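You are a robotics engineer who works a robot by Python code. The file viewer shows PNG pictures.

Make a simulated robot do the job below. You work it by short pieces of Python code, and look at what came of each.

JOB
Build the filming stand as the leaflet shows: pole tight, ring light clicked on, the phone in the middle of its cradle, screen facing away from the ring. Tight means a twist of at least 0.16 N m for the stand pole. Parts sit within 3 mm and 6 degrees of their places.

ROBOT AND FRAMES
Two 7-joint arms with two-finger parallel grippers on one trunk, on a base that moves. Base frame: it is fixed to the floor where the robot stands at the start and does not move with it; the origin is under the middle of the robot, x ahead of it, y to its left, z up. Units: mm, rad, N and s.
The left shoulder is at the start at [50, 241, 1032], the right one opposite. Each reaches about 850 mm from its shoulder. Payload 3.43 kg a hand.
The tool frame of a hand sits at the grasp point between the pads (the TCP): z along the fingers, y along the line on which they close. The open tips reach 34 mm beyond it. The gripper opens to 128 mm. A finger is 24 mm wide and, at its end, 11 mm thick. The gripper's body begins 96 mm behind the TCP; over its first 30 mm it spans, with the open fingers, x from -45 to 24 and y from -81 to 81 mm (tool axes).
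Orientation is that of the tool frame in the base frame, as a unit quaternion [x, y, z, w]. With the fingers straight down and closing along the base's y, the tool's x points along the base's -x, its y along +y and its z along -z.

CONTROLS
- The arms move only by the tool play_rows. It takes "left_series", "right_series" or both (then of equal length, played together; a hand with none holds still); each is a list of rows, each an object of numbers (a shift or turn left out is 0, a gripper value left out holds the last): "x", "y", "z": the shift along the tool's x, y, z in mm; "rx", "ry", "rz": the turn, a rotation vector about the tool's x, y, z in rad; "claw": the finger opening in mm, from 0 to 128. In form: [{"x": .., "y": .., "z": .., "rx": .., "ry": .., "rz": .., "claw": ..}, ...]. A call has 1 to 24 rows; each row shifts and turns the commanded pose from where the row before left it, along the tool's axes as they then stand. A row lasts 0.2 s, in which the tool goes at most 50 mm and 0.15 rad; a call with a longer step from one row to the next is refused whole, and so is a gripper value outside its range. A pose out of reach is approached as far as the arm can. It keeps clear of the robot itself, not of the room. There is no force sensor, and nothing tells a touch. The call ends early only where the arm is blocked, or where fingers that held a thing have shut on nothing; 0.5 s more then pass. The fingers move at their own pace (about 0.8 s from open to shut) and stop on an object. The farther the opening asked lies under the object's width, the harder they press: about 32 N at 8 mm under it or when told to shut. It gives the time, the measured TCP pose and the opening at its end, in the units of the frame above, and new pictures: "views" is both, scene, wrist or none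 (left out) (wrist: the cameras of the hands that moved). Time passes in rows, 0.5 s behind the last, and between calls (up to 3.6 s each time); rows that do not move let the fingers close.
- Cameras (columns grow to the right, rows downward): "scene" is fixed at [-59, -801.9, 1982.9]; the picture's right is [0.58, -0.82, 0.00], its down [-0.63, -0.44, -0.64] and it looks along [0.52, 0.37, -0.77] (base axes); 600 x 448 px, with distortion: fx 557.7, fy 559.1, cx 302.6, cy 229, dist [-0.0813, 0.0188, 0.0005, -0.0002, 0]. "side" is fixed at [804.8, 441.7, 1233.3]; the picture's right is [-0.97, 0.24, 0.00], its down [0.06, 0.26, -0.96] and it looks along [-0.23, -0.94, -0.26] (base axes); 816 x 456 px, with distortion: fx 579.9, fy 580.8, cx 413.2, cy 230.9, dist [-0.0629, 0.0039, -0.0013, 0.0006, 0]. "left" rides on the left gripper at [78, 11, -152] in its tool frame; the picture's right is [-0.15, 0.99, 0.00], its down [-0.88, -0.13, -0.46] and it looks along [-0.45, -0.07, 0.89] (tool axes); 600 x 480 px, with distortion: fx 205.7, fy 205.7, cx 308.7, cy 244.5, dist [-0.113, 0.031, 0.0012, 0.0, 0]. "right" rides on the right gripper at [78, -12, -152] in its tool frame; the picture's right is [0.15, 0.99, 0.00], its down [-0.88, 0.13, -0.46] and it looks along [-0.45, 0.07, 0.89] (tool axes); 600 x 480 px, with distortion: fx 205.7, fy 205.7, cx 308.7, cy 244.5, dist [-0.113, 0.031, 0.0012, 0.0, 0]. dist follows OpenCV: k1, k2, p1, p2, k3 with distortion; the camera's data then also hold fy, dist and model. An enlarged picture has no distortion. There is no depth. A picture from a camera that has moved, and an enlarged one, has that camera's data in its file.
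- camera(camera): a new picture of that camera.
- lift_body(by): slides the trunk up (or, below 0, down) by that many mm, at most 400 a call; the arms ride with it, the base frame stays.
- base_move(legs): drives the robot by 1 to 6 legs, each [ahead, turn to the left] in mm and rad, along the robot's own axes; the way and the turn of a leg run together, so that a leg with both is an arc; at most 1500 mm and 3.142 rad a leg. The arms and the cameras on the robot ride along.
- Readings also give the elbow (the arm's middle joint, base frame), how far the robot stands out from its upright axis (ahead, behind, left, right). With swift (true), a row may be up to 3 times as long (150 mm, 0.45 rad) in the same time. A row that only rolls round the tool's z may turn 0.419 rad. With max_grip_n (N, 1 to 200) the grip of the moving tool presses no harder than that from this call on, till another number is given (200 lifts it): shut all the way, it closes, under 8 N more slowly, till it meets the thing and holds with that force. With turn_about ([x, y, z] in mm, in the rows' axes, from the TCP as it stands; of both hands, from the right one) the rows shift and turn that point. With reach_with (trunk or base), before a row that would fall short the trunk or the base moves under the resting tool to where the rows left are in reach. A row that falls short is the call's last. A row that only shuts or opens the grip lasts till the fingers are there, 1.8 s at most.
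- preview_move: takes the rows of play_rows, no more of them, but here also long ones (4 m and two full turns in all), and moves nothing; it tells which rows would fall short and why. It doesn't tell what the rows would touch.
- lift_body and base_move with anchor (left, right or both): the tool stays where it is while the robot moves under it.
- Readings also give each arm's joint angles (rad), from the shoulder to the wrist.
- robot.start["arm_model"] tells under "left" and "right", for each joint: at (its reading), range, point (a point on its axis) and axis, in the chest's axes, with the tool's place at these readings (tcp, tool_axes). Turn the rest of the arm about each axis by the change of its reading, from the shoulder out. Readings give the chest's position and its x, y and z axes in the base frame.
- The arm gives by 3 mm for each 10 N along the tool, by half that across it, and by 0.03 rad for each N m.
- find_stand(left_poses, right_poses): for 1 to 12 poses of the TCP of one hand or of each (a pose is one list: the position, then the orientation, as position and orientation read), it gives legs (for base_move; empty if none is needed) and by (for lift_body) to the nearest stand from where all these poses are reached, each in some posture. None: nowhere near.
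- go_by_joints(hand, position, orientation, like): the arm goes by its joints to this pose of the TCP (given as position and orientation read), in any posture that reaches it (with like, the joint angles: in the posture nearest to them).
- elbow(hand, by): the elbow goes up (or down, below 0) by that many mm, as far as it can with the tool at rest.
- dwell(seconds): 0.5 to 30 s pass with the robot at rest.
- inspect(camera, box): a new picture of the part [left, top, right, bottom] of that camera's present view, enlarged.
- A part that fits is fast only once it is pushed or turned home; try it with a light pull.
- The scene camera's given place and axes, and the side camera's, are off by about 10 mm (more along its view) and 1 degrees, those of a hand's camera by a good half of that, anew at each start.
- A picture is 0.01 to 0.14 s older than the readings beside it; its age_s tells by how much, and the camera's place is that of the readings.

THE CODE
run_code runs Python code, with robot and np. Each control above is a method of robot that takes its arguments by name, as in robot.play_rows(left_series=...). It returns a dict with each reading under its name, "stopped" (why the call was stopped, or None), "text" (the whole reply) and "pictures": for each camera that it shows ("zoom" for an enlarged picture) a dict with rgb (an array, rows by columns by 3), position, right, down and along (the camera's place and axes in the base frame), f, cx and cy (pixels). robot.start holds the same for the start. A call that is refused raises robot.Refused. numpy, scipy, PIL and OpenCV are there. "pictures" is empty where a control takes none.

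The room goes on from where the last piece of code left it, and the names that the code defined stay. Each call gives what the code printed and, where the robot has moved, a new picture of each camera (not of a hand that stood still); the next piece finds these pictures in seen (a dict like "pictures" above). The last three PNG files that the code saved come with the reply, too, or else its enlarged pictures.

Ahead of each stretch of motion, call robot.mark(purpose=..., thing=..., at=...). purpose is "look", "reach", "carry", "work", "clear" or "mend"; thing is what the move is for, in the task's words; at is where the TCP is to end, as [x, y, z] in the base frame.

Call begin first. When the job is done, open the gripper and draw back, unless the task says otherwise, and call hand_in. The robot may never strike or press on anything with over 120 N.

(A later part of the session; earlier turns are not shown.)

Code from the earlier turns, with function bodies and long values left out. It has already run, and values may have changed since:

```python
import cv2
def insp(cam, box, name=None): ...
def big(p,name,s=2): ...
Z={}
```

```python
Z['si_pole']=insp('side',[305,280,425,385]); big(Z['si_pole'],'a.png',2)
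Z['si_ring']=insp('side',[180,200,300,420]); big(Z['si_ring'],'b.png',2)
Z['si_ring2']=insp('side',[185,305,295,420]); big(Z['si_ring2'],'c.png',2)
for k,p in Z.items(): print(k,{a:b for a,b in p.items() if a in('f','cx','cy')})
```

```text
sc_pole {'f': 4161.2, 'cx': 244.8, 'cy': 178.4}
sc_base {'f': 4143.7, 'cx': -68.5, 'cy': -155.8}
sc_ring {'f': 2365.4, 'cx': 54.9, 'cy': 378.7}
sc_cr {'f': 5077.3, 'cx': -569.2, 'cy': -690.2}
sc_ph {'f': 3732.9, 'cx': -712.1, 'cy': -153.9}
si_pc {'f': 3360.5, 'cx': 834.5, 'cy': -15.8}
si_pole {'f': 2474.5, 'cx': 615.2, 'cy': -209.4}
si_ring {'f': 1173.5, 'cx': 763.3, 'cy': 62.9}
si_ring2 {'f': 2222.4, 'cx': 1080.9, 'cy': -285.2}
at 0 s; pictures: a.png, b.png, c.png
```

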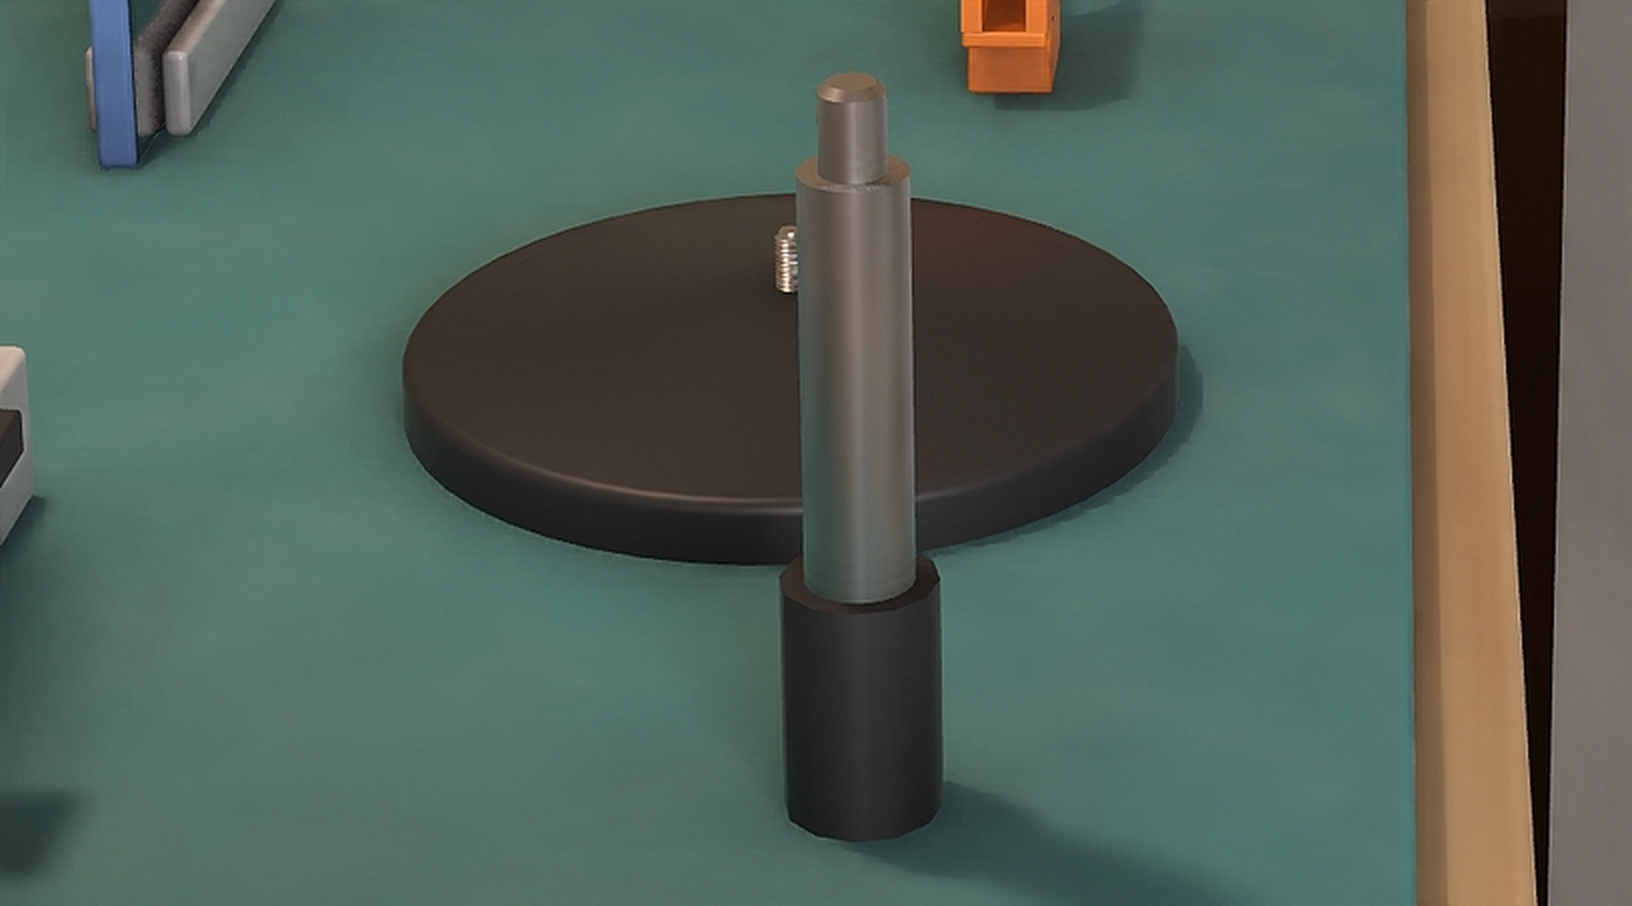

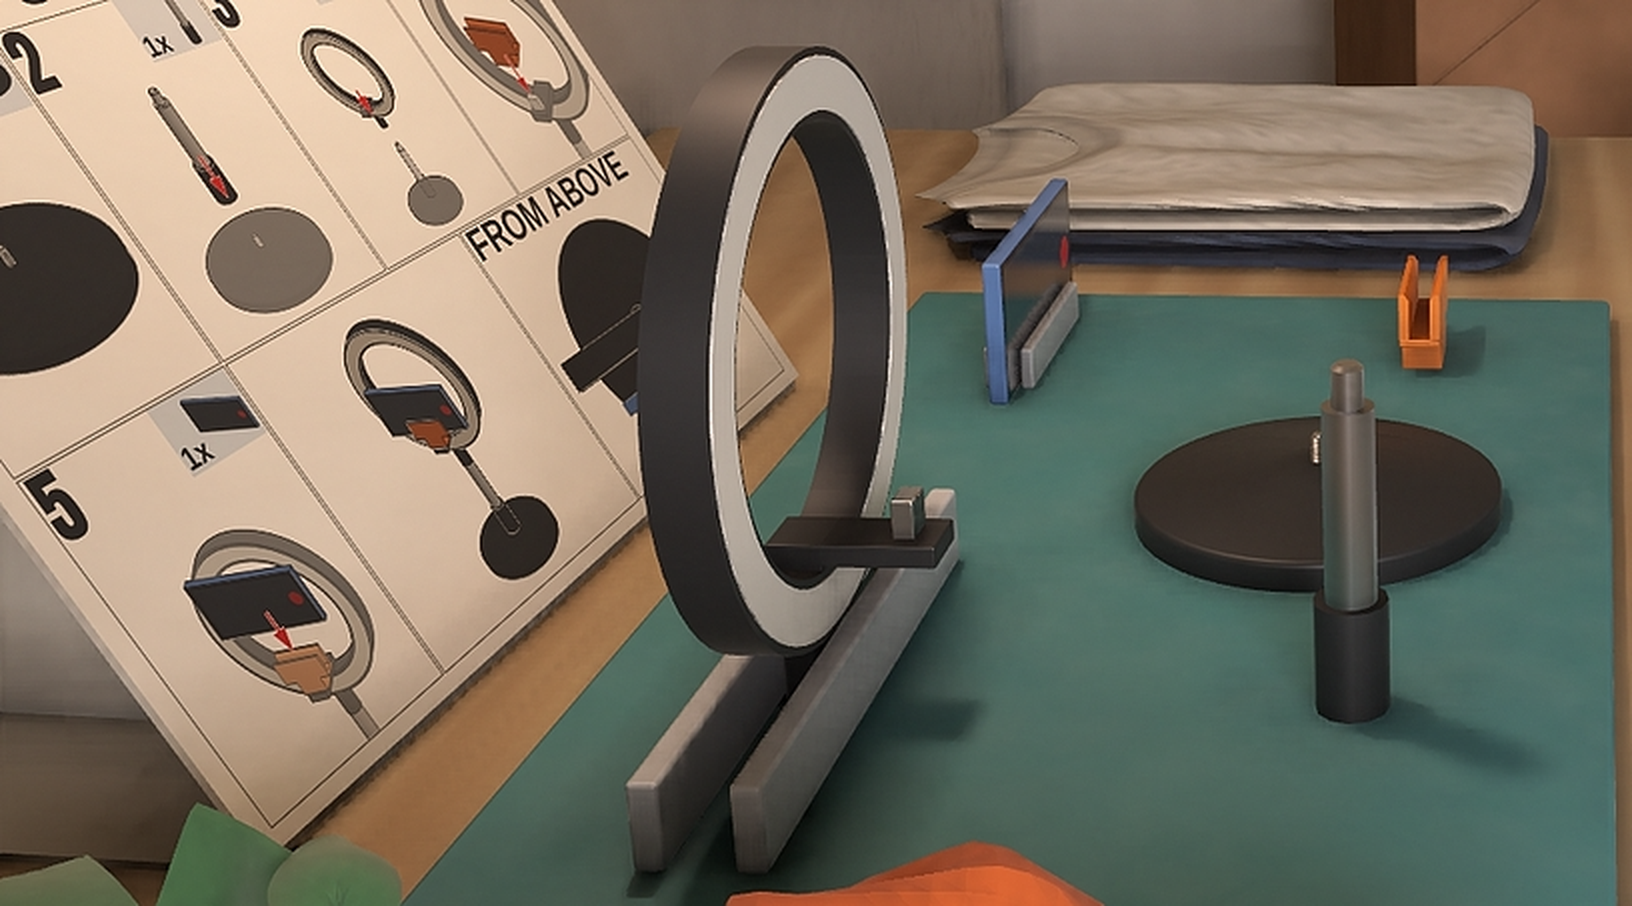

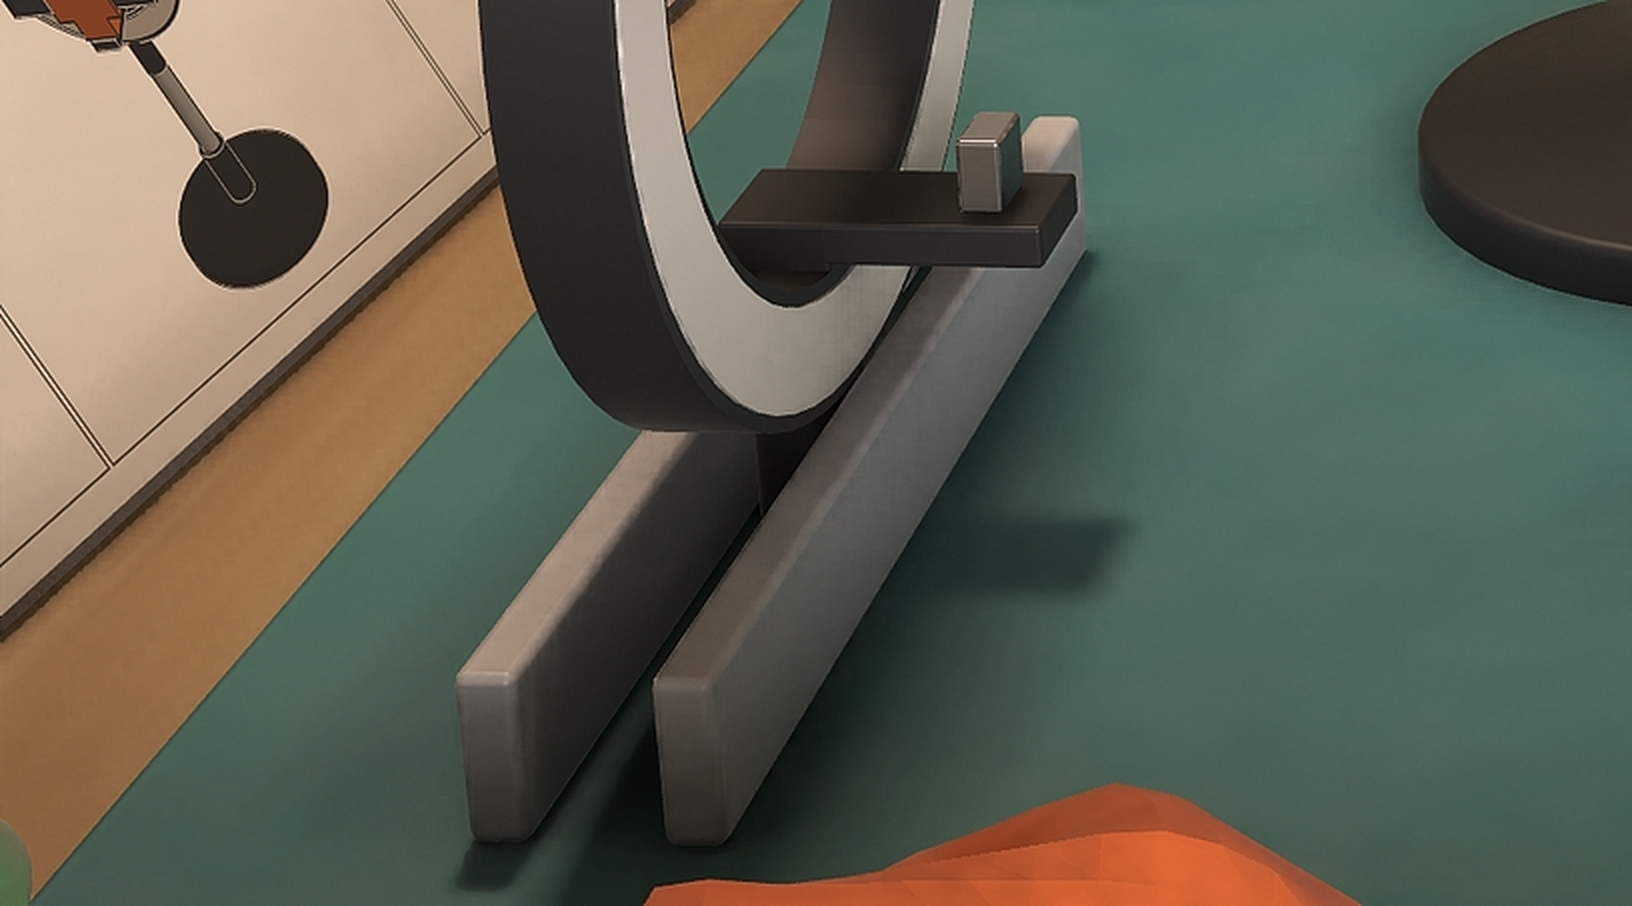

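```python
from scipy.spatial.transform import Rotation as Rot
from scipy.optimize import least_squares
np.set_printoptions(precision=2,suppress=True,linewidth=150)
def ncoord(p,u,v,s=1):
    u=(u+.5)/s-.5; v=(v+.5)/s-.5
    if 'dist' in p and p['dist'] is not None:
        K=np.array([[p['f'],0,p['cx']],[0,p.get('fy',p['f']),p['cy']],[0,0,1]])
        x=cv2.undistortPointsIter(np.array([[[u,v]]],float),K,np.array(p['dist'],float),None,None,(3,100,1e-10))[0,0]
        return x
    return np.array([(u-p['cx'])/p['f'],(v-p['cy'])/p['f']])
def camR(p): 
    M=np.array([p['right'],p['down'],p['along']]).T
    U,_,Vt=np.linalg.svd(M); return U@Vt
def ray(p,u,v,s=1):
    n=ncoord(p,u,v,s); d=camR(p)@np.array([n[0],n[1],1]); return np.array(p['position'],float),d/np.linalg.norm(d)
def tri(rs):
    A=np.zeros((3,3));b=np.zeros(3)
    for o,d in rs:
        M=np.eye(3)-np.outer(d,d);A+=M;b+=M@o
    X=np.linalg.solve(A,b)
    return X,[round(float(np.linalg.norm(np.cross(X-o,d))),2) for o,d in rs]
F={
'poletop':[('sc_pole',482,187,2),('si_pole',851,80,2)],
'stud':[('sc_base',606,345,2),('si_pole',787,230,2)],
'cr_near_L':[('sc_cr',369,283,2),('si_pc',1127,362,1.6)],
'cr_far_L':[('sc_cr',460,211,2),('si_pc',1050,361,1.6)],
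'cr_near_R':[('sc_cr',716,605,2),('si_pc',1147,272,1.6)],
'cr_far_R':[('sc_cr',804,528,2),('si_pc',1071,272,1.6)],
'ph_L':[('sc_ph',308,100,2),('si_pc',110,291,1.6)],
'ph_R':[('sc_ph',905,582,2),('si_pc',265,98,1.6)],
'tab':[('sc_ring',471,536,2),('si_ring2',989,126,2)],
'rail_near_L':[('sc_ring',288,420,2),('si_ring2',684,682,2)],
'rail_near_R':[('sc_ring',747,803,2),('si_ring2',1055,118,2)],
}
for k,o in F.items(): print(k,*tri([ray(Z[a],u,v,s) for a,u,v,s in o]))
for k,p in robot.start['pictures'].items(): print(k,{a:b for a,b in p.items() if a!='rgb'})
Z['sc_L']=insp('scene',[60,120,190,230]); big(Z['sc_L'],'a.png')
Z['sc_R']=insp('scene',[170,280,280,370]); big(Z['sc_R'],'b.png')
Z['si_H']=insp('side',[580,20,816,190]); big(Z['si_H'],'c.png')
```

```text
poletop [ 683.51 -278.86  949.53] [5.19, 5.19]
stud [ 671.34 -439.83  857.61] [4.31, 4.31]
cr_near_L [ 595.16 -574.32  865.47] [2.65, 2.65]
cr_far_L [ 610.59 -578.45  865.67] [2.39, 2.39]
cr_near_R [ 579.52 -631.88  865.17] [1.89, 1.89]
cr_far_R [ 595.36 -635.62  865.19] [1.94, 1.94]
ph_L [ 795.44 -586.87  892.11] [3.47, 3.47]
ph_R [ 759.81 -718.93  891.5 ] [2.04, 2.04]
tab [ 827.6  -316.26  900.77] [6.05, 6.05]
rail_near_L [ 875.87 -217.4   853.86] [6.94, 6.94]
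rail_near_R [ 819.05 -425.69  854.19] [5.32, 5.32]
scene {'position': array([ -59. , -801.9, 1982.9]), 'right': array([ 0.58, -0.82,  0.  ]), 'down': array([-0.63, -0.44, -0.64]), 'along': array([ 0.52,  0.37, -0.77]), 'f': 557.7, 'cx': 302.6, 'cy': 229.0, 'fy': 559.1, 'dist': array([-0.08,  0.02,  0.  , -0.  ,  0.  ]), 'model': 'radial', 'age_s': 0.031}
right {'position': array([ 167.8, -378.8, 1277.4]), 'right': array([-0.14,  0.99,  0.  ]), 'down': array([0.88, 0.13, 0.45]), 'along': array([ 0.45,  0.07, -0.89]), 'f': 205.7, 'cx': 308.7, 'cy': 244.5, 'fy': 205.7, 'dist': array([-0.11,  0.03,  0.  ,  0.  ,  0.  ]), 'model': 'radial', 'age_s': 0.046}
left {'position': array([ 291.5,  -42.1, 1335.9]), 'right': array([0.15, 0.99, 0.  ]), 'down': array([ 0.88, -0.13,  0.46]), 'along': array([ 0.45, -0.07, -0.89]), 'f': 205.7, 'cx': 308.7, 'cy': 244.5, 'fy': 205.7, 'dist': array([-0.11,  0.03,  0.  ,  0.  ,  0.  ]), 'model': 'radial', 'age_s': 0.029}
side {'position': array([ 804.8,  441.7, 1233.3]), 'right': array([-0.97,  0.24,  0.  ]), 'down': array([ 0.06,  0.26, -0.96]), 'along': array([-0.23, -0.94, -0.26]), 'f': 579.9, 'cx': 413.2, 'cy': 230.9, 'fy': 580.8, 'dist': array([-0.06,  0.  , -0.  ,  0.  ,  0.  ]), 'model': 'radial', 'age_s': 0.035}
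at 0 s; pictures: a.png, b.png, c.png
```

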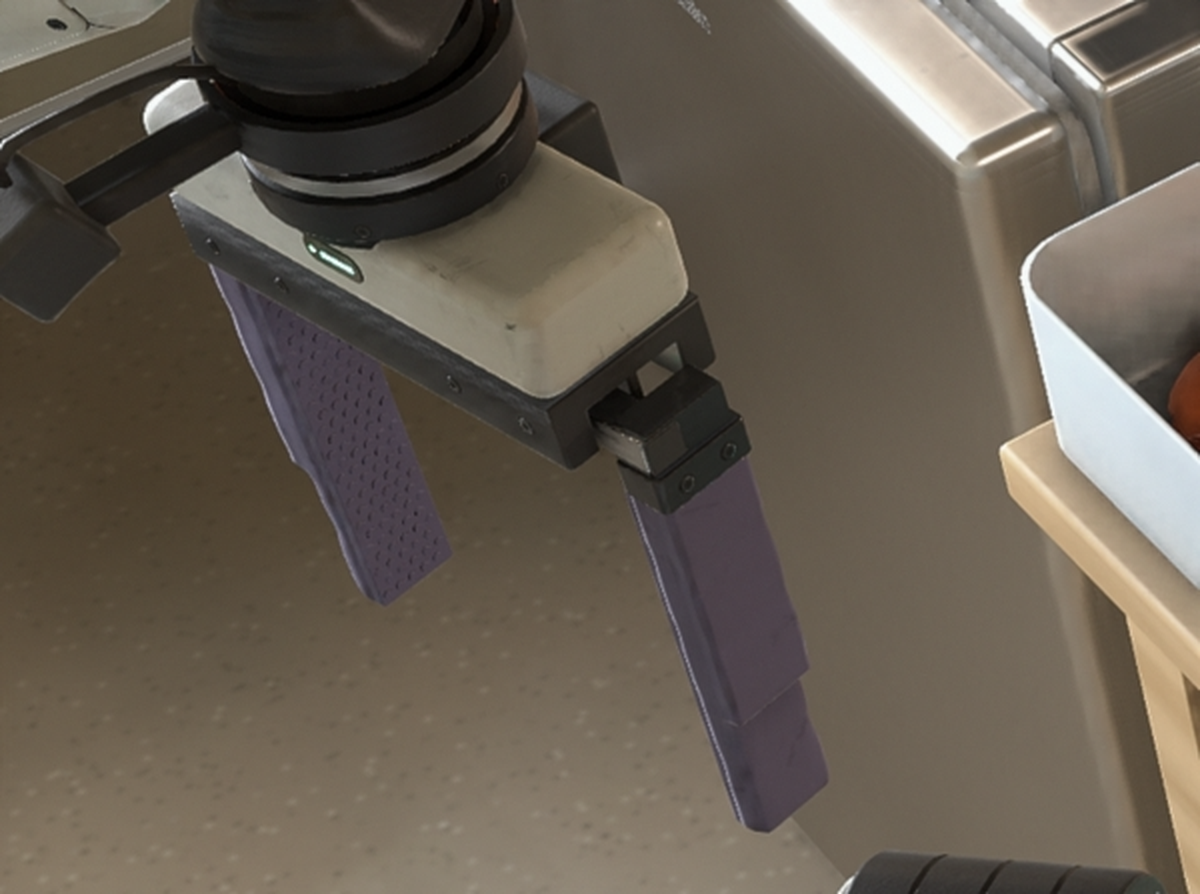

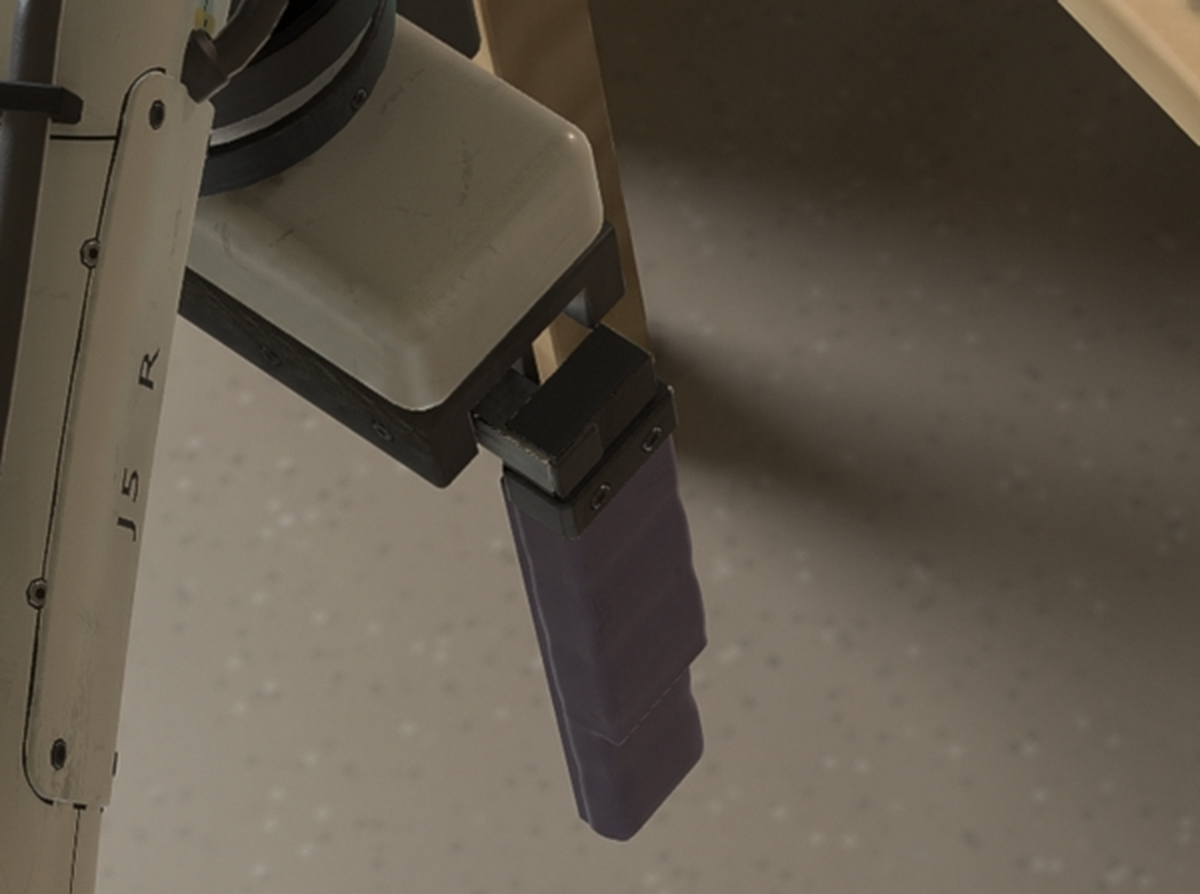

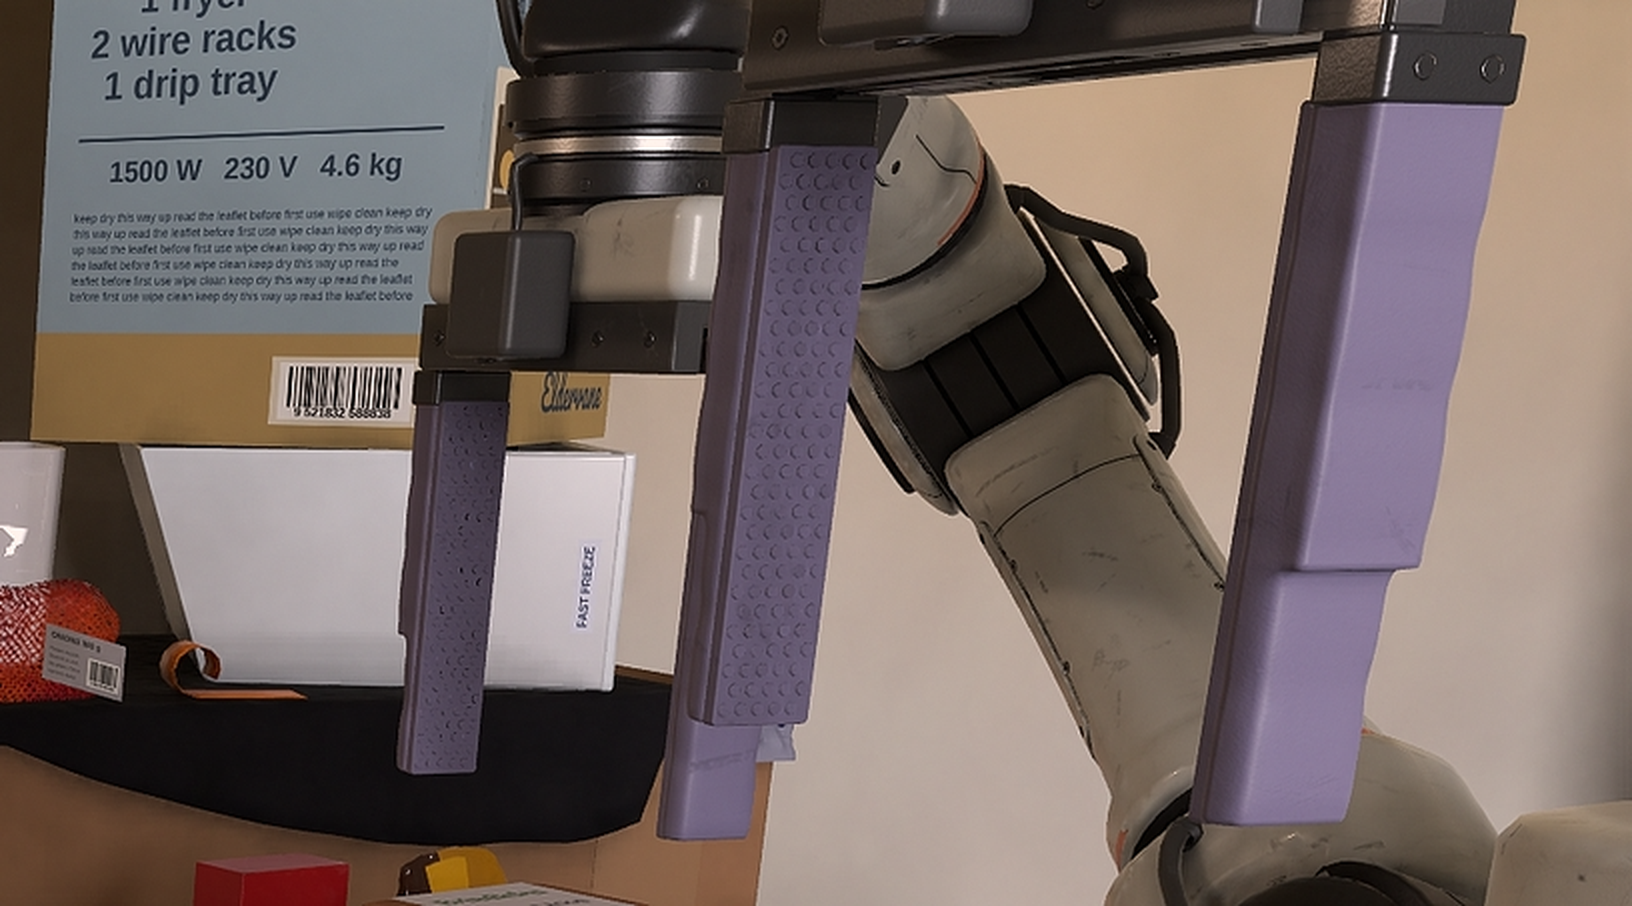

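```python
S=robot.start['pictures']
def onz(r,z):
    o,d=r; return o+d*(z-o[2])/d[2]
th=np.deg2rad(-15.2); n_=np.array([np.cos(th),np.sin(th),0]); t_=np.array([-np.sin(th),np.cos(th),0])
def nt(X): return np.array([X@n_,X@t_,X[2]])
for name,c,u,v,z in [('washer floor corner','left',220,154,0),('washer floor corner','right',270,157,0),('washer floor2','left',160,35,0),
  ('wheelR','left',284,123,30),('wheelL','left',347,113,30),('leg R foot','left',172,192,0),('leg L foot','left',350,210,0),
  ('table corner','scene',174,175,822),('table edge','scene',446,447,822),('mat c1','scene',243,235,828),('mat c2','scene',394,385,828),('mat c3','scene',494,298,828),
  ('washer top FL','side',541,268,850),('washer top FR','side',730,246,850),('washer top BL','side',454,226,850),('side wheel','right',350,98,50),('wheelR','right',368,160,30)]:
    X=onz(ray(S[c],u,v),z); print(name,X,nt(X))
print(robot.start['left_position'],robot.start['left_orientation'],robot.start['right_joint angles'])
print(repr(S['left']['right'].tolist()))
big(insp('left',[150,0,450,240]),'a.png'); big(insp('right',[200,0,600,300]),'b.png'); big(insp('scene',[0,60,300,448]),'c.png')
```

```text
washer floor corner [ 267.95 -590.11    0.  ] [ 413.3  -499.21    0.  ]
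washer floor corner [ 276.81 -589.62    0.  ] [ 421.72 -496.42    0.  ]
washer floor2 [-343.61 -720.49    0.  ] [-142.68 -785.38    0.  ]
wheelR [ 168.93 -163.95   30.  ] [ 206.01 -113.92   30.  ]
wheelL [168.1  193.42  30.  ] [111.5  230.73  30.  ]
leg R foot [ 437.09 -998.35    0.  ] [ 683.55 -848.83    0.  ]
leg L foot [749.81 174.46  -0.  ] [677.84 364.95  -0.  ]
table corner [685.26 194.   822.  ] [610.43 366.88 822.  ]
table edge [ 427.39 -821.87  822.  ] [ 627.92 -681.06  822.  ]
mat c1 [ 622.09 -123.47  828.  ] [632.7   43.95 828.  ]
mat c2 [ 482.69 -665.12  828.  ] [ 640.2 -515.3  828. ]
mat c3 [ 824.05 -756.51  828.  ] [ 993.57 -513.98  828.  ]
washer top FL [ 286.48 -574.99  850.  ] [ 427.22 -479.76  850.  ]
washer top FR [-209.82 -607.2   850.  ] [ -43.28 -640.97  850.  ]
washer top BL [ 356.72 -933.98  850.  ] [ 589.12 -807.78  850.  ]
side wheel [ -80.19 -198.77   50.  ] [ -25.27 -212.84   50.  ]
wheelR [206.58 -25.54  30.  ] [206.05  29.52  30.  ]
[367.9, -52.6, 1183.3] [-0.001, 1.0, 0.0, 0.0] [0.321, 2.217, 0.407, 1.836, 2.463, -2.002, 0.506]
[0.1456, 0.9893, 0.001]
at 0 s; pictures: a.png, b.png, c.png
```

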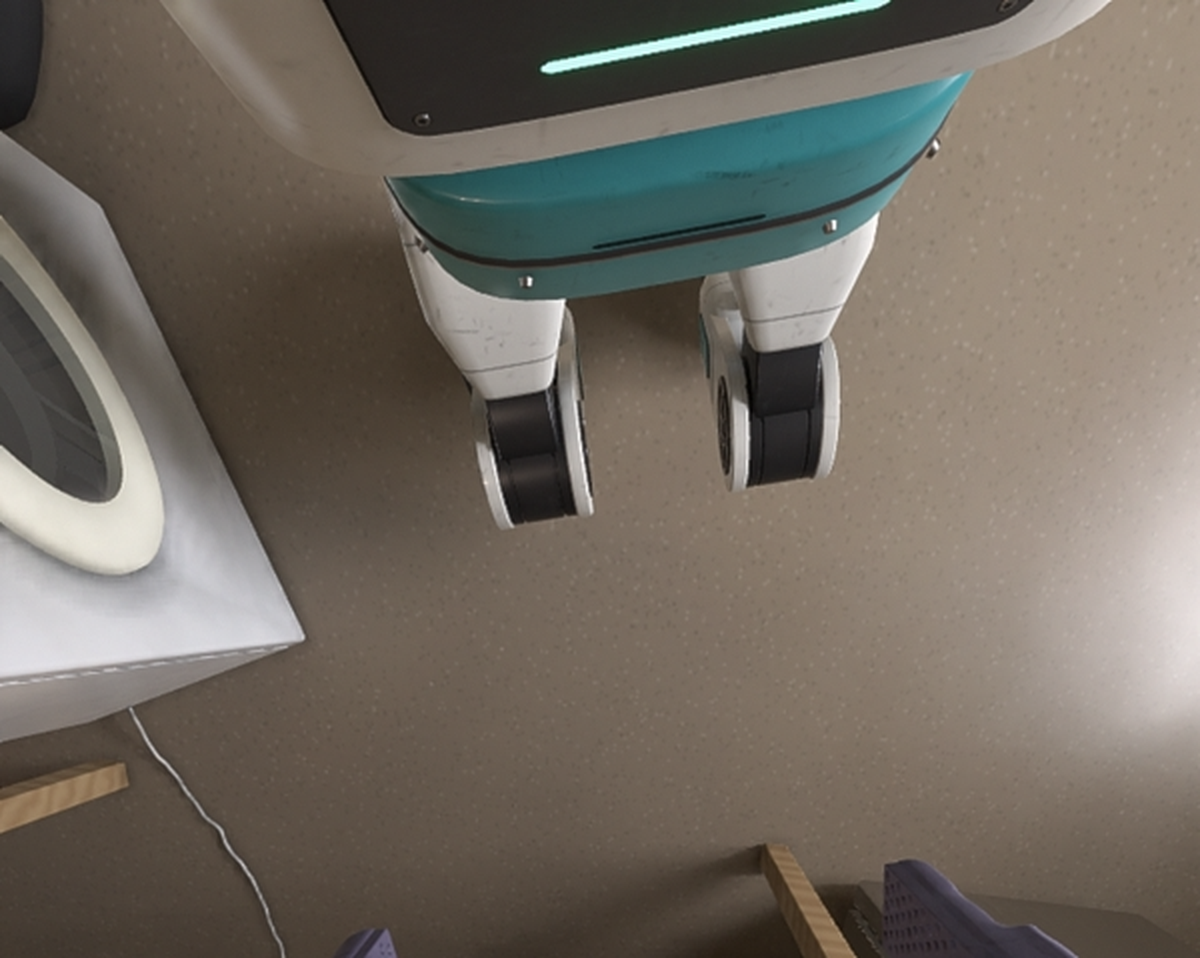

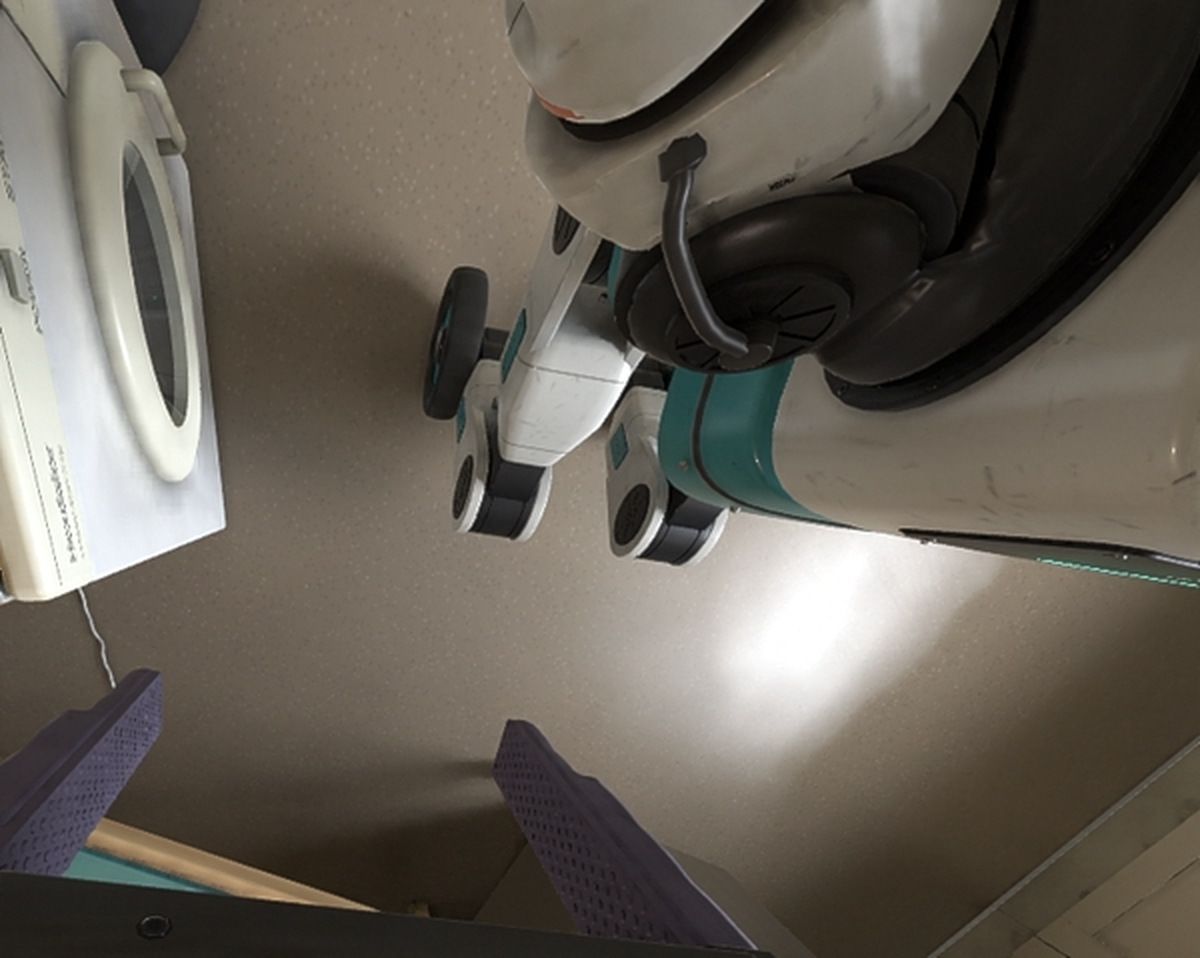

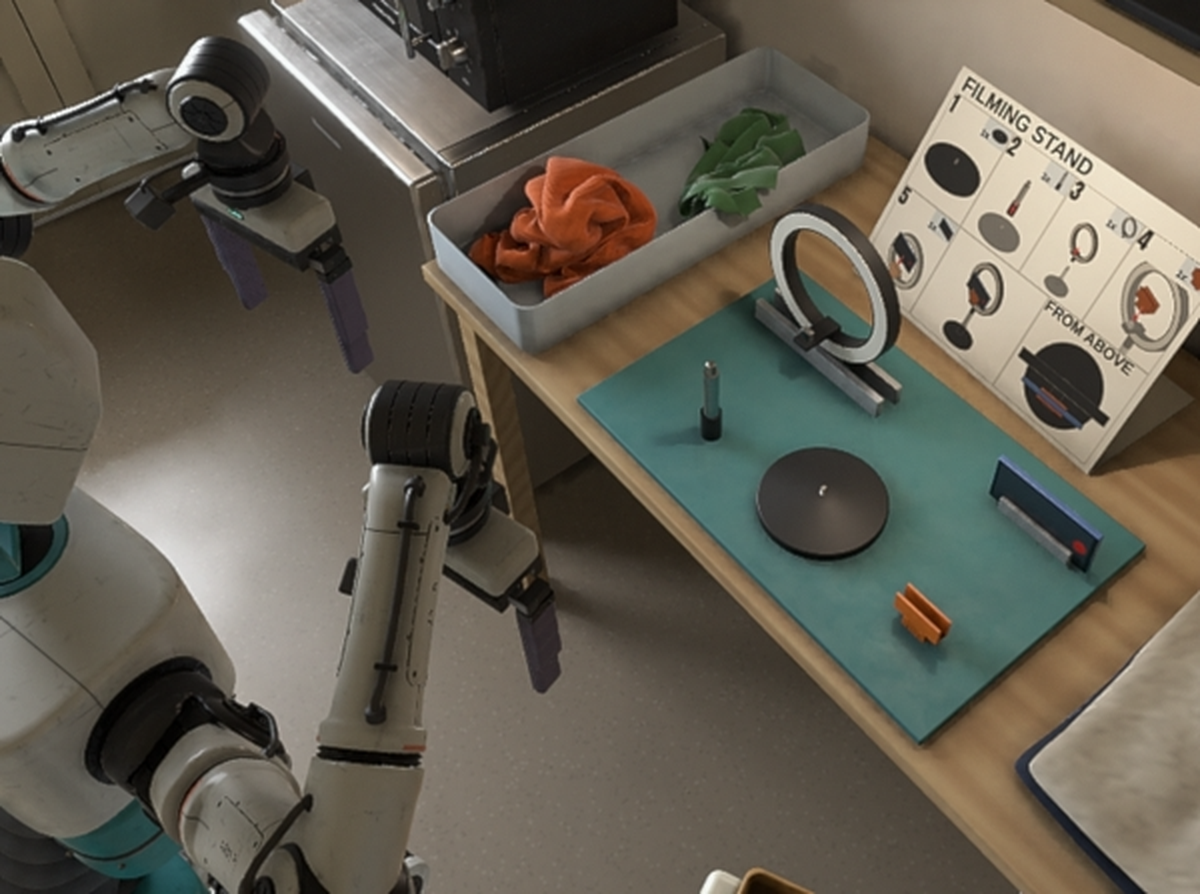

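```python
AM=robot.start['arm_model']
def W(n,t,z): return n*n_+t*t_+np.array([0,0,z])
def fk(h,q):
    m=AM[h]; R=np.eye(3); T=np.zeros(3); pts=[]
    for i in range(7):
        a=np.array(m['axis'][i]); a/=np.linalg.norm(a); p=np.array(m['point'][i])
        pts.append(R@p+T)
        Ri=Rot.from_rotvec(a*(q[i]-m['at'][i])).as_matrix()
        T=T+R@(p-Ri@p); R=R@Ri
    return R@np.array(m['tcp'])+T, R@np.array(m['tool_axes']).T, np.array(pts)
Rz=lambda a: Rot.from_rotvec([0,0,a]).as_matrix()
R0=np.diag([-1.,1,-1])
def Rdown(yaw_deg,tilt=0):  # yaw relative to the table; tilt: tips lean to tool -x
    return Rz(th+np.deg2rad(yaw_deg))@R0@Rot.from_rotvec([0,-np.deg2rad(tilt),0]).as_matrix()
def ik(h,P,R,stand,q0):
    c=W(stand[0],stand[1],stand[3]); Rb=Rz(stand[2])
    Pl=Rb.T@(P-c); Rl=Rb.T@R
    rg=np.array(AM[h]['range'])
    def f(q):
        p,r,_=fk(h,q); return np.r_[p-Pl,300*Rot.from_matrix(r@Rl.T).as_rotvec(),1.0*(q-q0)*np.array([1,1,1,1,1,1,.1])]
    s=least_squares(f,np.clip(q0,rg[:,0]+.02,rg[:,1]-.02),bounds=(rg[:,0]+.01,rg[:,1]-.01))
    p,r,pts=fk(h,s.x)
    return s.x,np.linalg.norm(s.fun[:6]),pts@Rb.T+c
print(Rdown(0,25))
for stand in [(340,-170,th,1212),(350,-150,np.deg2rad(-22),1212)]:
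    print(stand,W(*stand[:2],0))
    q=np.array(AM['left']['at'])
    for nm,P,R in [('above',W(733,-89,1100),Rdown(60)),('pole',W(733,-89,912),Rdown(80)),('stud',W(763,-248,935),Rdown(80)),('ring',W(918,-88,1055),Rdown(-90)),('ringup',W(918,-88,1110),Rdown(-90)),('ringon',W(763,-248,1205),Rdown(-90))]:
        q,e,pts=ik('left',P,R,stand,q); print(' L',nm,q,round(e,1),nt(pts[3]))
    q=np.array(AM['right']['at'])
    for nm,P,R in [('wait',W(720,-560,1050),Rdown(0,10)),('cr',W(725,-427,872),Rdown(0,25)),('cron',W(720,-248,1060),Rdown(0,25)),('ph',W(922,-425,900),Rdown(90)),('phon',W(727,-248,1140),Rdown(90))]:
        q,e,pts=ik('right',P,R,stand,q); print(' R',nm,q,round(e,1),nt(pts[3]))
def pose(P,R): return list(map(float,P))+list(map(float,Rot.from_matrix(R).as_quat()))
r=robot.find_stand(left_poses=[pose(W(733,-89,912),Rdown(80)),pose(W(763,-248,935),Rdown(80)),pose(W(918,-88,1110),Rdown(-90)),pose(W(763,-248,1205),Rdown(-90))]); print(r['text'])
r=robot.find_stand(right_poses=[pose(W(725,-427,872),Rdown(0,25)),pose(W(720,-248,1060),Rdown(0,25)),pose(W(922,-425,900),Rdown(90)),pose(W(727,-248,1140),Rdown(90))]); print(r['text'])
```

```text
[[-0.87  0.26  0.41]
 [ 0.24  0.97 -0.11]
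 [-0.42  0.   -0.91]]
(340, -170, np.float64(-0.26529004630313807), 1212) [ 283.53 -253.2     0.  ]
 L above [ 2.24  0.44 -1.95  1.85  2.14 -1.37  2.29] 0.0 [ 620.44  185.15 1386.34]
 L pole [ 1.91  0.36 -2.17  1.91  1.74 -1.03  2.81] 0.0 [ 673.28  163.42 1299.95]
 L stud [ 1.82 -0.1  -2.    1.4   1.92 -1.18  2.77] 0.0 [ 689.53   22.85 1278.78]
 L ring [ 1.92  0.15 -1.99  0.98  2.06 -1.48 -0.84] 0.0 [ 683.53   99.29 1309.73]
 L ringup [ 1.99  0.12 -1.96  0.89  2.1  -1.59 -0.88] 0.0 [ 676.26   90.18 1331.14]
 L ringon [ 2.22 -0.1  -1.72  1.1   2.24 -1.69 -0.39] 0.0 [ 636.75   20.78 1393.9 ]
 R wait [-0.08  1.87  0.16  2.12  1.77 -1.33  0.59] 0.0 [ 417.28 -706.03 1305.81]
 R cr [-1.1   2.27  0.45  2.37  0.64 -0.88  1.83] 0.0 [ 580.95 -643.55 1289.58]
 R cron [-1.14  2.56  1.42  2.32  1.46 -1.43  1.75] 16.9 [ 636.08 -566.07 1321.24]
 R ph [-1.14  2.56  0.66  1.45  2.07 -0.92 -1.02] 52.2 [ 637.61 -572.36 1307.85]
 R phon [-1.11  2.56  1.57  1.9   2.01 -1.63 -0.23] 27.0 [ 631.75 -565.87 1330.76]
(350, -150, np.float64(-0.3839724354387525), 1212) [ 298.43 -236.52    0.  ]
 L above [ 2.27  0.53 -1.95  1.97  2.13 -1.37  2.43] 0.0 [ 659.81  198.56 1384.09]
 L pole [ 1.92  0.45 -2.18  2.03  1.67 -1.04  2.97] 0.0 [ 713.64  170.77 1298.06]
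 L stud [ 1.82  0.   -2.    1.5   1.87 -1.18  2.9 ] 0.0 [ 726.4    29.61 1280.4 ]
 L ring [ 1.96  0.33 -2.    1.21  2.02 -1.45 -0.68] 0.0 [ 715.67  132.64 1319.  ]
 L ringup [ 2.04  0.31 -1.96  1.13  2.07 -1.56 -0.72] 0.0 [ 707.55  126.68 1340.85]
 L ringon [ 2.23  0.   -1.72  1.21  2.23 -1.67 -0.26] 0.0 [ 672.05   35.38 1398.36]
 R wait [-0.33  2.08  0.3   2.03  1.9  -1.15  0.47] 0.0 [ 408.18 -669.33 1353.66]
 R cr [-1.14  2.33  0.53  2.3   0.7  -0.82  1.72] 0.0 [ 551.74 -636.08 1288.94]
 R cron [-1.14  2.56  1.42  2.32  1.45 -1.36  1.64] 26.9 [ 597.09 -578.33 1321.26]
 R ph [-1.14  2.56  0.73  1.51  2.01 -0.9  -1.04] 82.5 [ 598.15 -583.89 1308.92]
 R phon [-1.11  2.56  1.57  1.93  2.01 -1.58 -0.33] 45.7 [ 592.59 -577.6  1331.24]
legs: [[0.0, -0.785], [318.2, 0.0], [0.0, -0.262]]
by: 100.0
legs: [[0.0, -0.197], [382.4, 0.0], [0.0, 0.197]]
by: 0.0
at 0 s; pictures: scene, side
```

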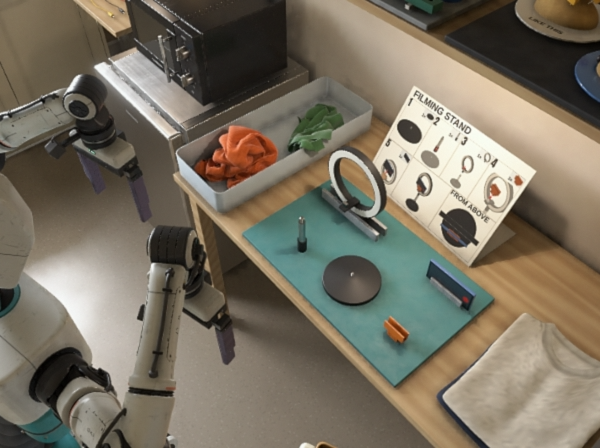

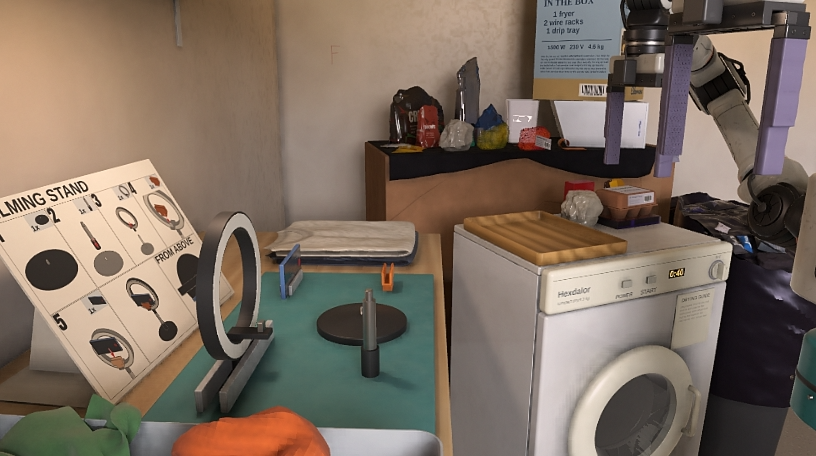

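```python
def segd(a,b,c,d):
    s=np.linspace(0,1,200)[:,None]; P=a+(b-a)*s; v=d-c
    u=np.clip((P-c)@v/(v@v),0,1)[:,None]; return np.linalg.norm(P-(c+u*v),axis=1).min()
def caps(h,q,stand):
    c=W(stand[0],stand[1],stand[3]); Rb=Rz(stand[2]); p,r,pts=fk(h,q); p=Rb@p+c; r=Rb@r; pts=pts@Rb.T+c
    return [(pts[0],pts[1],75),(pts[1],pts[3],60),(pts[3],pts[5],55),(pts[5],p+r@[0,0,-110],45),(p+r@[0,-65,-115],p+r@[0,65,-115],32),(p+r@[0,72,-100],p+r@[0,72,30],15),(p+r@[0,-72,-100],p+r@[0,-72,30],15),(p+r@[0,0,-160],p+r@[85,0,-160],25)]
cam=np.array(S['scene']['position'])
def clear(h,q,stand,X): return round(min(segd(cam,X,a,b)-r for a,b,r in caps(h,q,stand)))
tg=[W(733,-89,850),W(763,-248,845),W(763,-248,970),W(918,-88,1050)]
for hd in (-15,-22,-28,-34):
  for st in [(340,-170),(330,-130)]:
    for z in (1150,1210):
        stand=(*st,np.deg2rad(hd),z)
        c=W(*st,z);Rb=Rz(stand[2]); sl=c+Rb@[50,241,0]; sr=c+Rb@[50,-241,0]
        print(hd,st,z,[clear('right',AM['right']['at'],stand,X) for X in tg],'reach',[int(np.linalg.norm(a-b)) for a,b in [(sl,W(733,-89,1148)),(sl,W(918,-88,1340)),(sl,W(763,-248,1440)),(sr,W(922,-425,1136)),(sr,W(630,-427,1085)),(sr,W(727,-248,1380))]])
```

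```text
-15 (340, -170) 1150 [86, 15, 23, 60] reach [379, 584, 570, 531, 248, 438]
-15 (340, -170) 1210 [66, 7, 15, 48] reach [384, 567, 542, 536, 270, 410]
-15 (330, -130) 1150 [48, -24, -15, 22] reach [406, 605, 600, 544, 263, 433]
-15 (330, -130) 1210 [35, -32, -24, 9] reach [411, 588, 573, 548, 284, 404]
-22 (340, -170) 1150 [75, 6, 14, 70] reach [349, 555, 547, 561, 276, 463]
-22 (340, -170) 1210 [58, -6, 6, 47] reach [355, 538, 518, 565, 296, 436]
-22 (330, -130) 1150 [37, -34, -23, 35] reach [377, 576, 577, 573, 291, 458]
-22 (330, -130) 1210 [20, -45, -34, 8] reach [382, 559, 549, 577, 309, 431]
-28 (340, -170) 1150 [68, 0, 15, 82] reach [324, 531, 527, 586, 301, 484]
-28 (340, -170) 1210 [48, -15, -1, 49] reach [329, 513, 496, 591, 320, 458]
-28 (330, -130) 1150 [29, -40, -24, 52] reach [352, 552, 557, 598, 315, 480]
-28 (330, -130) 1210 [9, -53, -40, 14] reach [357, 534, 528, 603, 333, 454]
-34 (340, -170) 1150 [61, -4, 13, 97] reach [298, 508, 506, 612, 327, 504]
-34 (340, -170) 1210 [39, -22, -6, 57] reach [304, 488, 475, 616, 344, 480]
-34 (330, -130) 1150 [23, -44, -23, 73] reach [326, 528, 536, 624, 340, 501]
-34 (330, -130) 1210 [1, -49, -45, 30] reach [332, 510, 506, 628, 357, 476]
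at 0 s; pictures: none, as the robot has not moved
```

```python
def rd(r,h): return np.array(r[h+'_position'],float), Rot.from_quat(r[h+'_orientation']).as_matrix()
POSE={'L0':(np.array([368.7,-52.9,1184.]),R0.copy()),'R0':(np.array([245.5,-366.4,1125.3]),R0.copy())}
OBS=[]  # (cam, posekey for a hand cam, normalized coords, point spec, sigma_mm)
def add(key,u,v,s,pt,sig=.3,cam=None,pk=None):
    cam=cam or ('scene' if key.startswith('sc') else 'side')
    OBS.append((cam,pk,ncoord(Z[key],u,v,s),pt,sig,key))
for k,o in F.items():
    for a,u,v,s in o: add(a,u,v,s,('w',k),.4 if not k.startswith('rail') else 1.)
for key,pk,l in [('sc_L','L0',[(385,604,12,64),(451,555,-12,64),(768,832,11,-74),(828,780,-11.5,-74),(740,820,12,-64)]),
   ('si_H','L0',[(716,725,-12,-64),(806,722,12,-64),(1345,820,12,74.5),(1191,820,-12,64)]),
   ('si_H','R0',[(414,773,-12,-64),(476,771,12,-64),(657,836,-12,64),(748,837,12,74.5)]),
   ('sc_R','R0',[(582,820,12,-64),(625,840,11,-74),(703,750,-11.5,-74)])]:
    for u,v,x,y in l: add(key,u,v,2,('t',pk,np.array([x,y,34.])),1.2)
CAM0={c:(np.array(S[c]['position'],float),camR(S[c])) for c in('scene','side')}
for h in('left','right'):
    P,R=rd(robot.start,h); CAM0[h]=(R.T@(S[h]['position']-P),R.T@camR(S[h])); print(h,CAM0[h])
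PTS={k:tri([ray(Z[a],u,v,s) for a,u,v,s in o])[0] for k,o in F.items()}
CAM={k:v for k,v in CAM0.items()}
CONS=[lambda P:[(P['ph_L'][2]-P['ph_R'][2])/.3,(P['rail_near_L'][2]-P['rail_near_R'][2])/.7,(P['cr_near_L'][2]-P['cr_far_R'][2])/.3]]
def bundle(verbose=True):
    cams=list(CAM0); names=list(PTS)
    def unpack(x):
        C={c:(CAM0[c][0]+x[6*i:6*i+3],Rot.from_rotvec(x[6*i+3:6*i+6]/1000).as_matrix()@CAM0[c][1]) for i,c in enumerate(cams)}
        P={k:x[24+3*i:27+3*i] for i,k in enumerate(names)}; return C,P
    def f(x):
        C,P=unpack(x); r=[]
        for cam,pk,nc,pt,sig,key in OBS:
            o,R=C[cam]
            if pk: p,Rt=POSE[pk]; o=p+Rt@o; R=Rt@R
            if pt[0]=='w': X=P[pt[1]]
            else:
                p,Rt=POSE[pt[1]]; X=p+Rt@(P[pt[2]] if isinstance(pt[2],str) else pt[2])
            c=R.T@(X-o); r+=list((c[:2]-nc*c[2])/sig)
        for i,c in enumerate(cams):
            k=1 if i<2 else .55
            r+=list(x[6*i:6*i+3]/(8*k))+list(x[6*i+3:6*i+6]/(12*k))
        for g in CONS: r+=list(g(P))
        return np.array(r)
    s=least_squares(f,np.r_[np.zeros(24),np.concatenate([PTS[k] for k in names])],loss='soft_l1',f_scale=2)
    C,P=unpack(s.x); CAM.update(C); PTS.update({k:v.copy() for k,v in P.items()})
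    sd=np.sqrt(np.diag(np.linalg.pinv(s.jac.T@s.jac)))
    if verbose:
        for i,c in enumerate(cams): print(c,s.x[6*i:6*i+6],'+-',sd[6*i:6*i+6])
        for i,k in enumerate(names): print(k,P[k] if k.startswith('T') else nt(P[k]),'+-',sd[24+3*i:27+3*i])
        for i,o in enumerate(OBS):
            e=s.fun[2*i:2*i+2]
            if np.abs(e).max()>1.5: print('  res',o[5],o[3],e*o[4])
bundle()
```

```text
left (array([  76.38,   10.65, -152.6 ]), array([[-0.15, -0.88, -0.45],
       [ 0.99, -0.13, -0.07],
       [-0.  , -0.46,  0.89]]))
right (array([  77.5,  -12.8, -152.8]), array([[ 0.14, -0.88, -0.45],
       [ 0.99,  0.13,  0.07],
       [-0.  , -0.45,  0.89]]))
scene [ -2.76  -3.17   5.02   2.23 -10.13  -5.11] +- [5.19 3.55 5.16 4.01 5.77 2.27]
side [-3.55 -0.18 -0.81 -8.57  2.49  9.62] +- [3.49 2.99 2.08 2.58 5.66 2.22]
left [-0.  0. -0.  0. -0.  0.] +- [4.4 4.4 4.4 6.6 6.6 6.6]
right [ 0.  0. -0. -0.  0.  0.] +- [4.4 4.4 4.4 6.6 6.6 6.6]
poletop [740.56 -89.8  958.76] +- [1.89 1.77 2.57]
stud [ 771.51 -248.99  867.78] +- [1.96 2.07 2.91]
cr_near_L [ 733.47 -399.1   875.92] +- [1.7  2.1  2.76]
cr_far_L [ 749.45 -399.1   876.16] +- [1.74 2.14 2.81]
cr_near_R [ 733.54 -458.91  875.85] +- [1.67 2.2  2.75]
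cr_far_R [ 749.83 -458.42  875.89] +- [1.71 2.24 2.79]
ph_L [ 930.58 -359.49  902.  ] +- [2.19 2.43 3.75]
ph_R [ 931.03 -496.57  901.94] +- [2.09 2.66 3.77]
tab [889.83 -89.05 910.18] +- [2.4  2.22 3.47]
rail_near_L [910.21  19.26 863.66] +- [2.8  2.56 3.75]
rail_near_R [ 910.71 -197.16  863.8 ] +- [2.5  2.54 3.74]
at 0 s; pictures: none, as the robot has not moved
```

```python
def sim(legs,p=(0,0,0)):
    x,y,h=p
    for a,t in legs:
        c=a*np.sinc(t/2/np.pi); x+=c*np.cos(h+t/2); y+=c*np.sin(h+t/2); h+=t
    return np.array([x,y,h])
goal=W(355,-185,0)
mk=lambda v:[[50.,float(-v[0])],[float(v[1]),0.],[50.,float(v[0]-0.28)]]
s=least_squares(lambda v:sim(mk(v))[:2]-goal[:2],[.8,300]); legs=mk(s.x); print(legs,sim(legs))
robot.mark(purpose='reach',thing='stand pole',at=[633,-424,1184])
r=robot.lift_body(by=130,anchor='left'); print(r['text'])
r=robot.base_move(legs=legs); print(r['text']); last=r
```

```text
[[50.0, -0.827984369213466], [306.94321310037213, 0.0], [50.0, 0.5479843692134659]] [ 294.08 -271.61   -0.28]
t: 2.7
left_position: [368.1, -52.6, 1182.9]
left_orientation: [-0.001, 1.0, 0.0, 0.0]
left_width: 128.1
left_joint angles: [2.423, 0.014, -1.803, 1.333, 2.443, -1.609, 1.234]
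left_elbow: [257.6, 223.2, 1392.0]
right_position: [244.9, -366.9, 1254.8]
right_orientation: [0.001, 1.0, 0.001, 0.0]
right_width: 127.9
right_joint angles: [0.321, 2.217, 0.405, 1.84, 2.463, -2.0, 0.508]
right_elbow: [7.6, -484.0, 1349.8]
trunk travel left (down, up): [-333.0, 68.0]
robot x, y, heading: [-0.1, 3.2, -0.0]
stands out: [414.0, 280.0, 295.0, 558.0]
chest position: [-0.1, 0.3, 1161.3]
chest axes: [[1.0, 0.0, 0.0], [0.0, 1.0, 0.0], [0.0, 0.0, 1.0]]
t: 8.5
left_position: [633.2, -418.4, 1185.2]
left_orientation: [0.134, 0.991, -0.001, 0.001]
left_width: 128.1
left_joint angles: [2.423, 0.016, -1.801, 1.335, 2.442, -1.609, 1.236]
left_elbow: [597.9, -119.4, 1390.2]
right_position: [431.6, -688.4, 1253.8]
right_orientation: [0.135, 0.991, 0.001, 0.001]
right_width: 127.9
right_joint angles: [0.319, 2.218, 0.407, 1.834, 2.463, -2.002, 0.504]
right_elbow: [173.0, -739.4, 1349.4]
trunk travel left (down, up): [-333.0, 68.0]
robot x, y, heading: [290.8, -272.2, -0.269]
stands out: [413.0, 280.0, 295.0, 558.0]
chest position: [292.6, -269.2, 1162.0]
chest axes: [[0.964, -0.2659, 0.0004], [0.2659, 0.964, 0.0003], [-0.0004, -0.0002, 1.0]]
at 9 s; pictures: scene, right, left, side
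```

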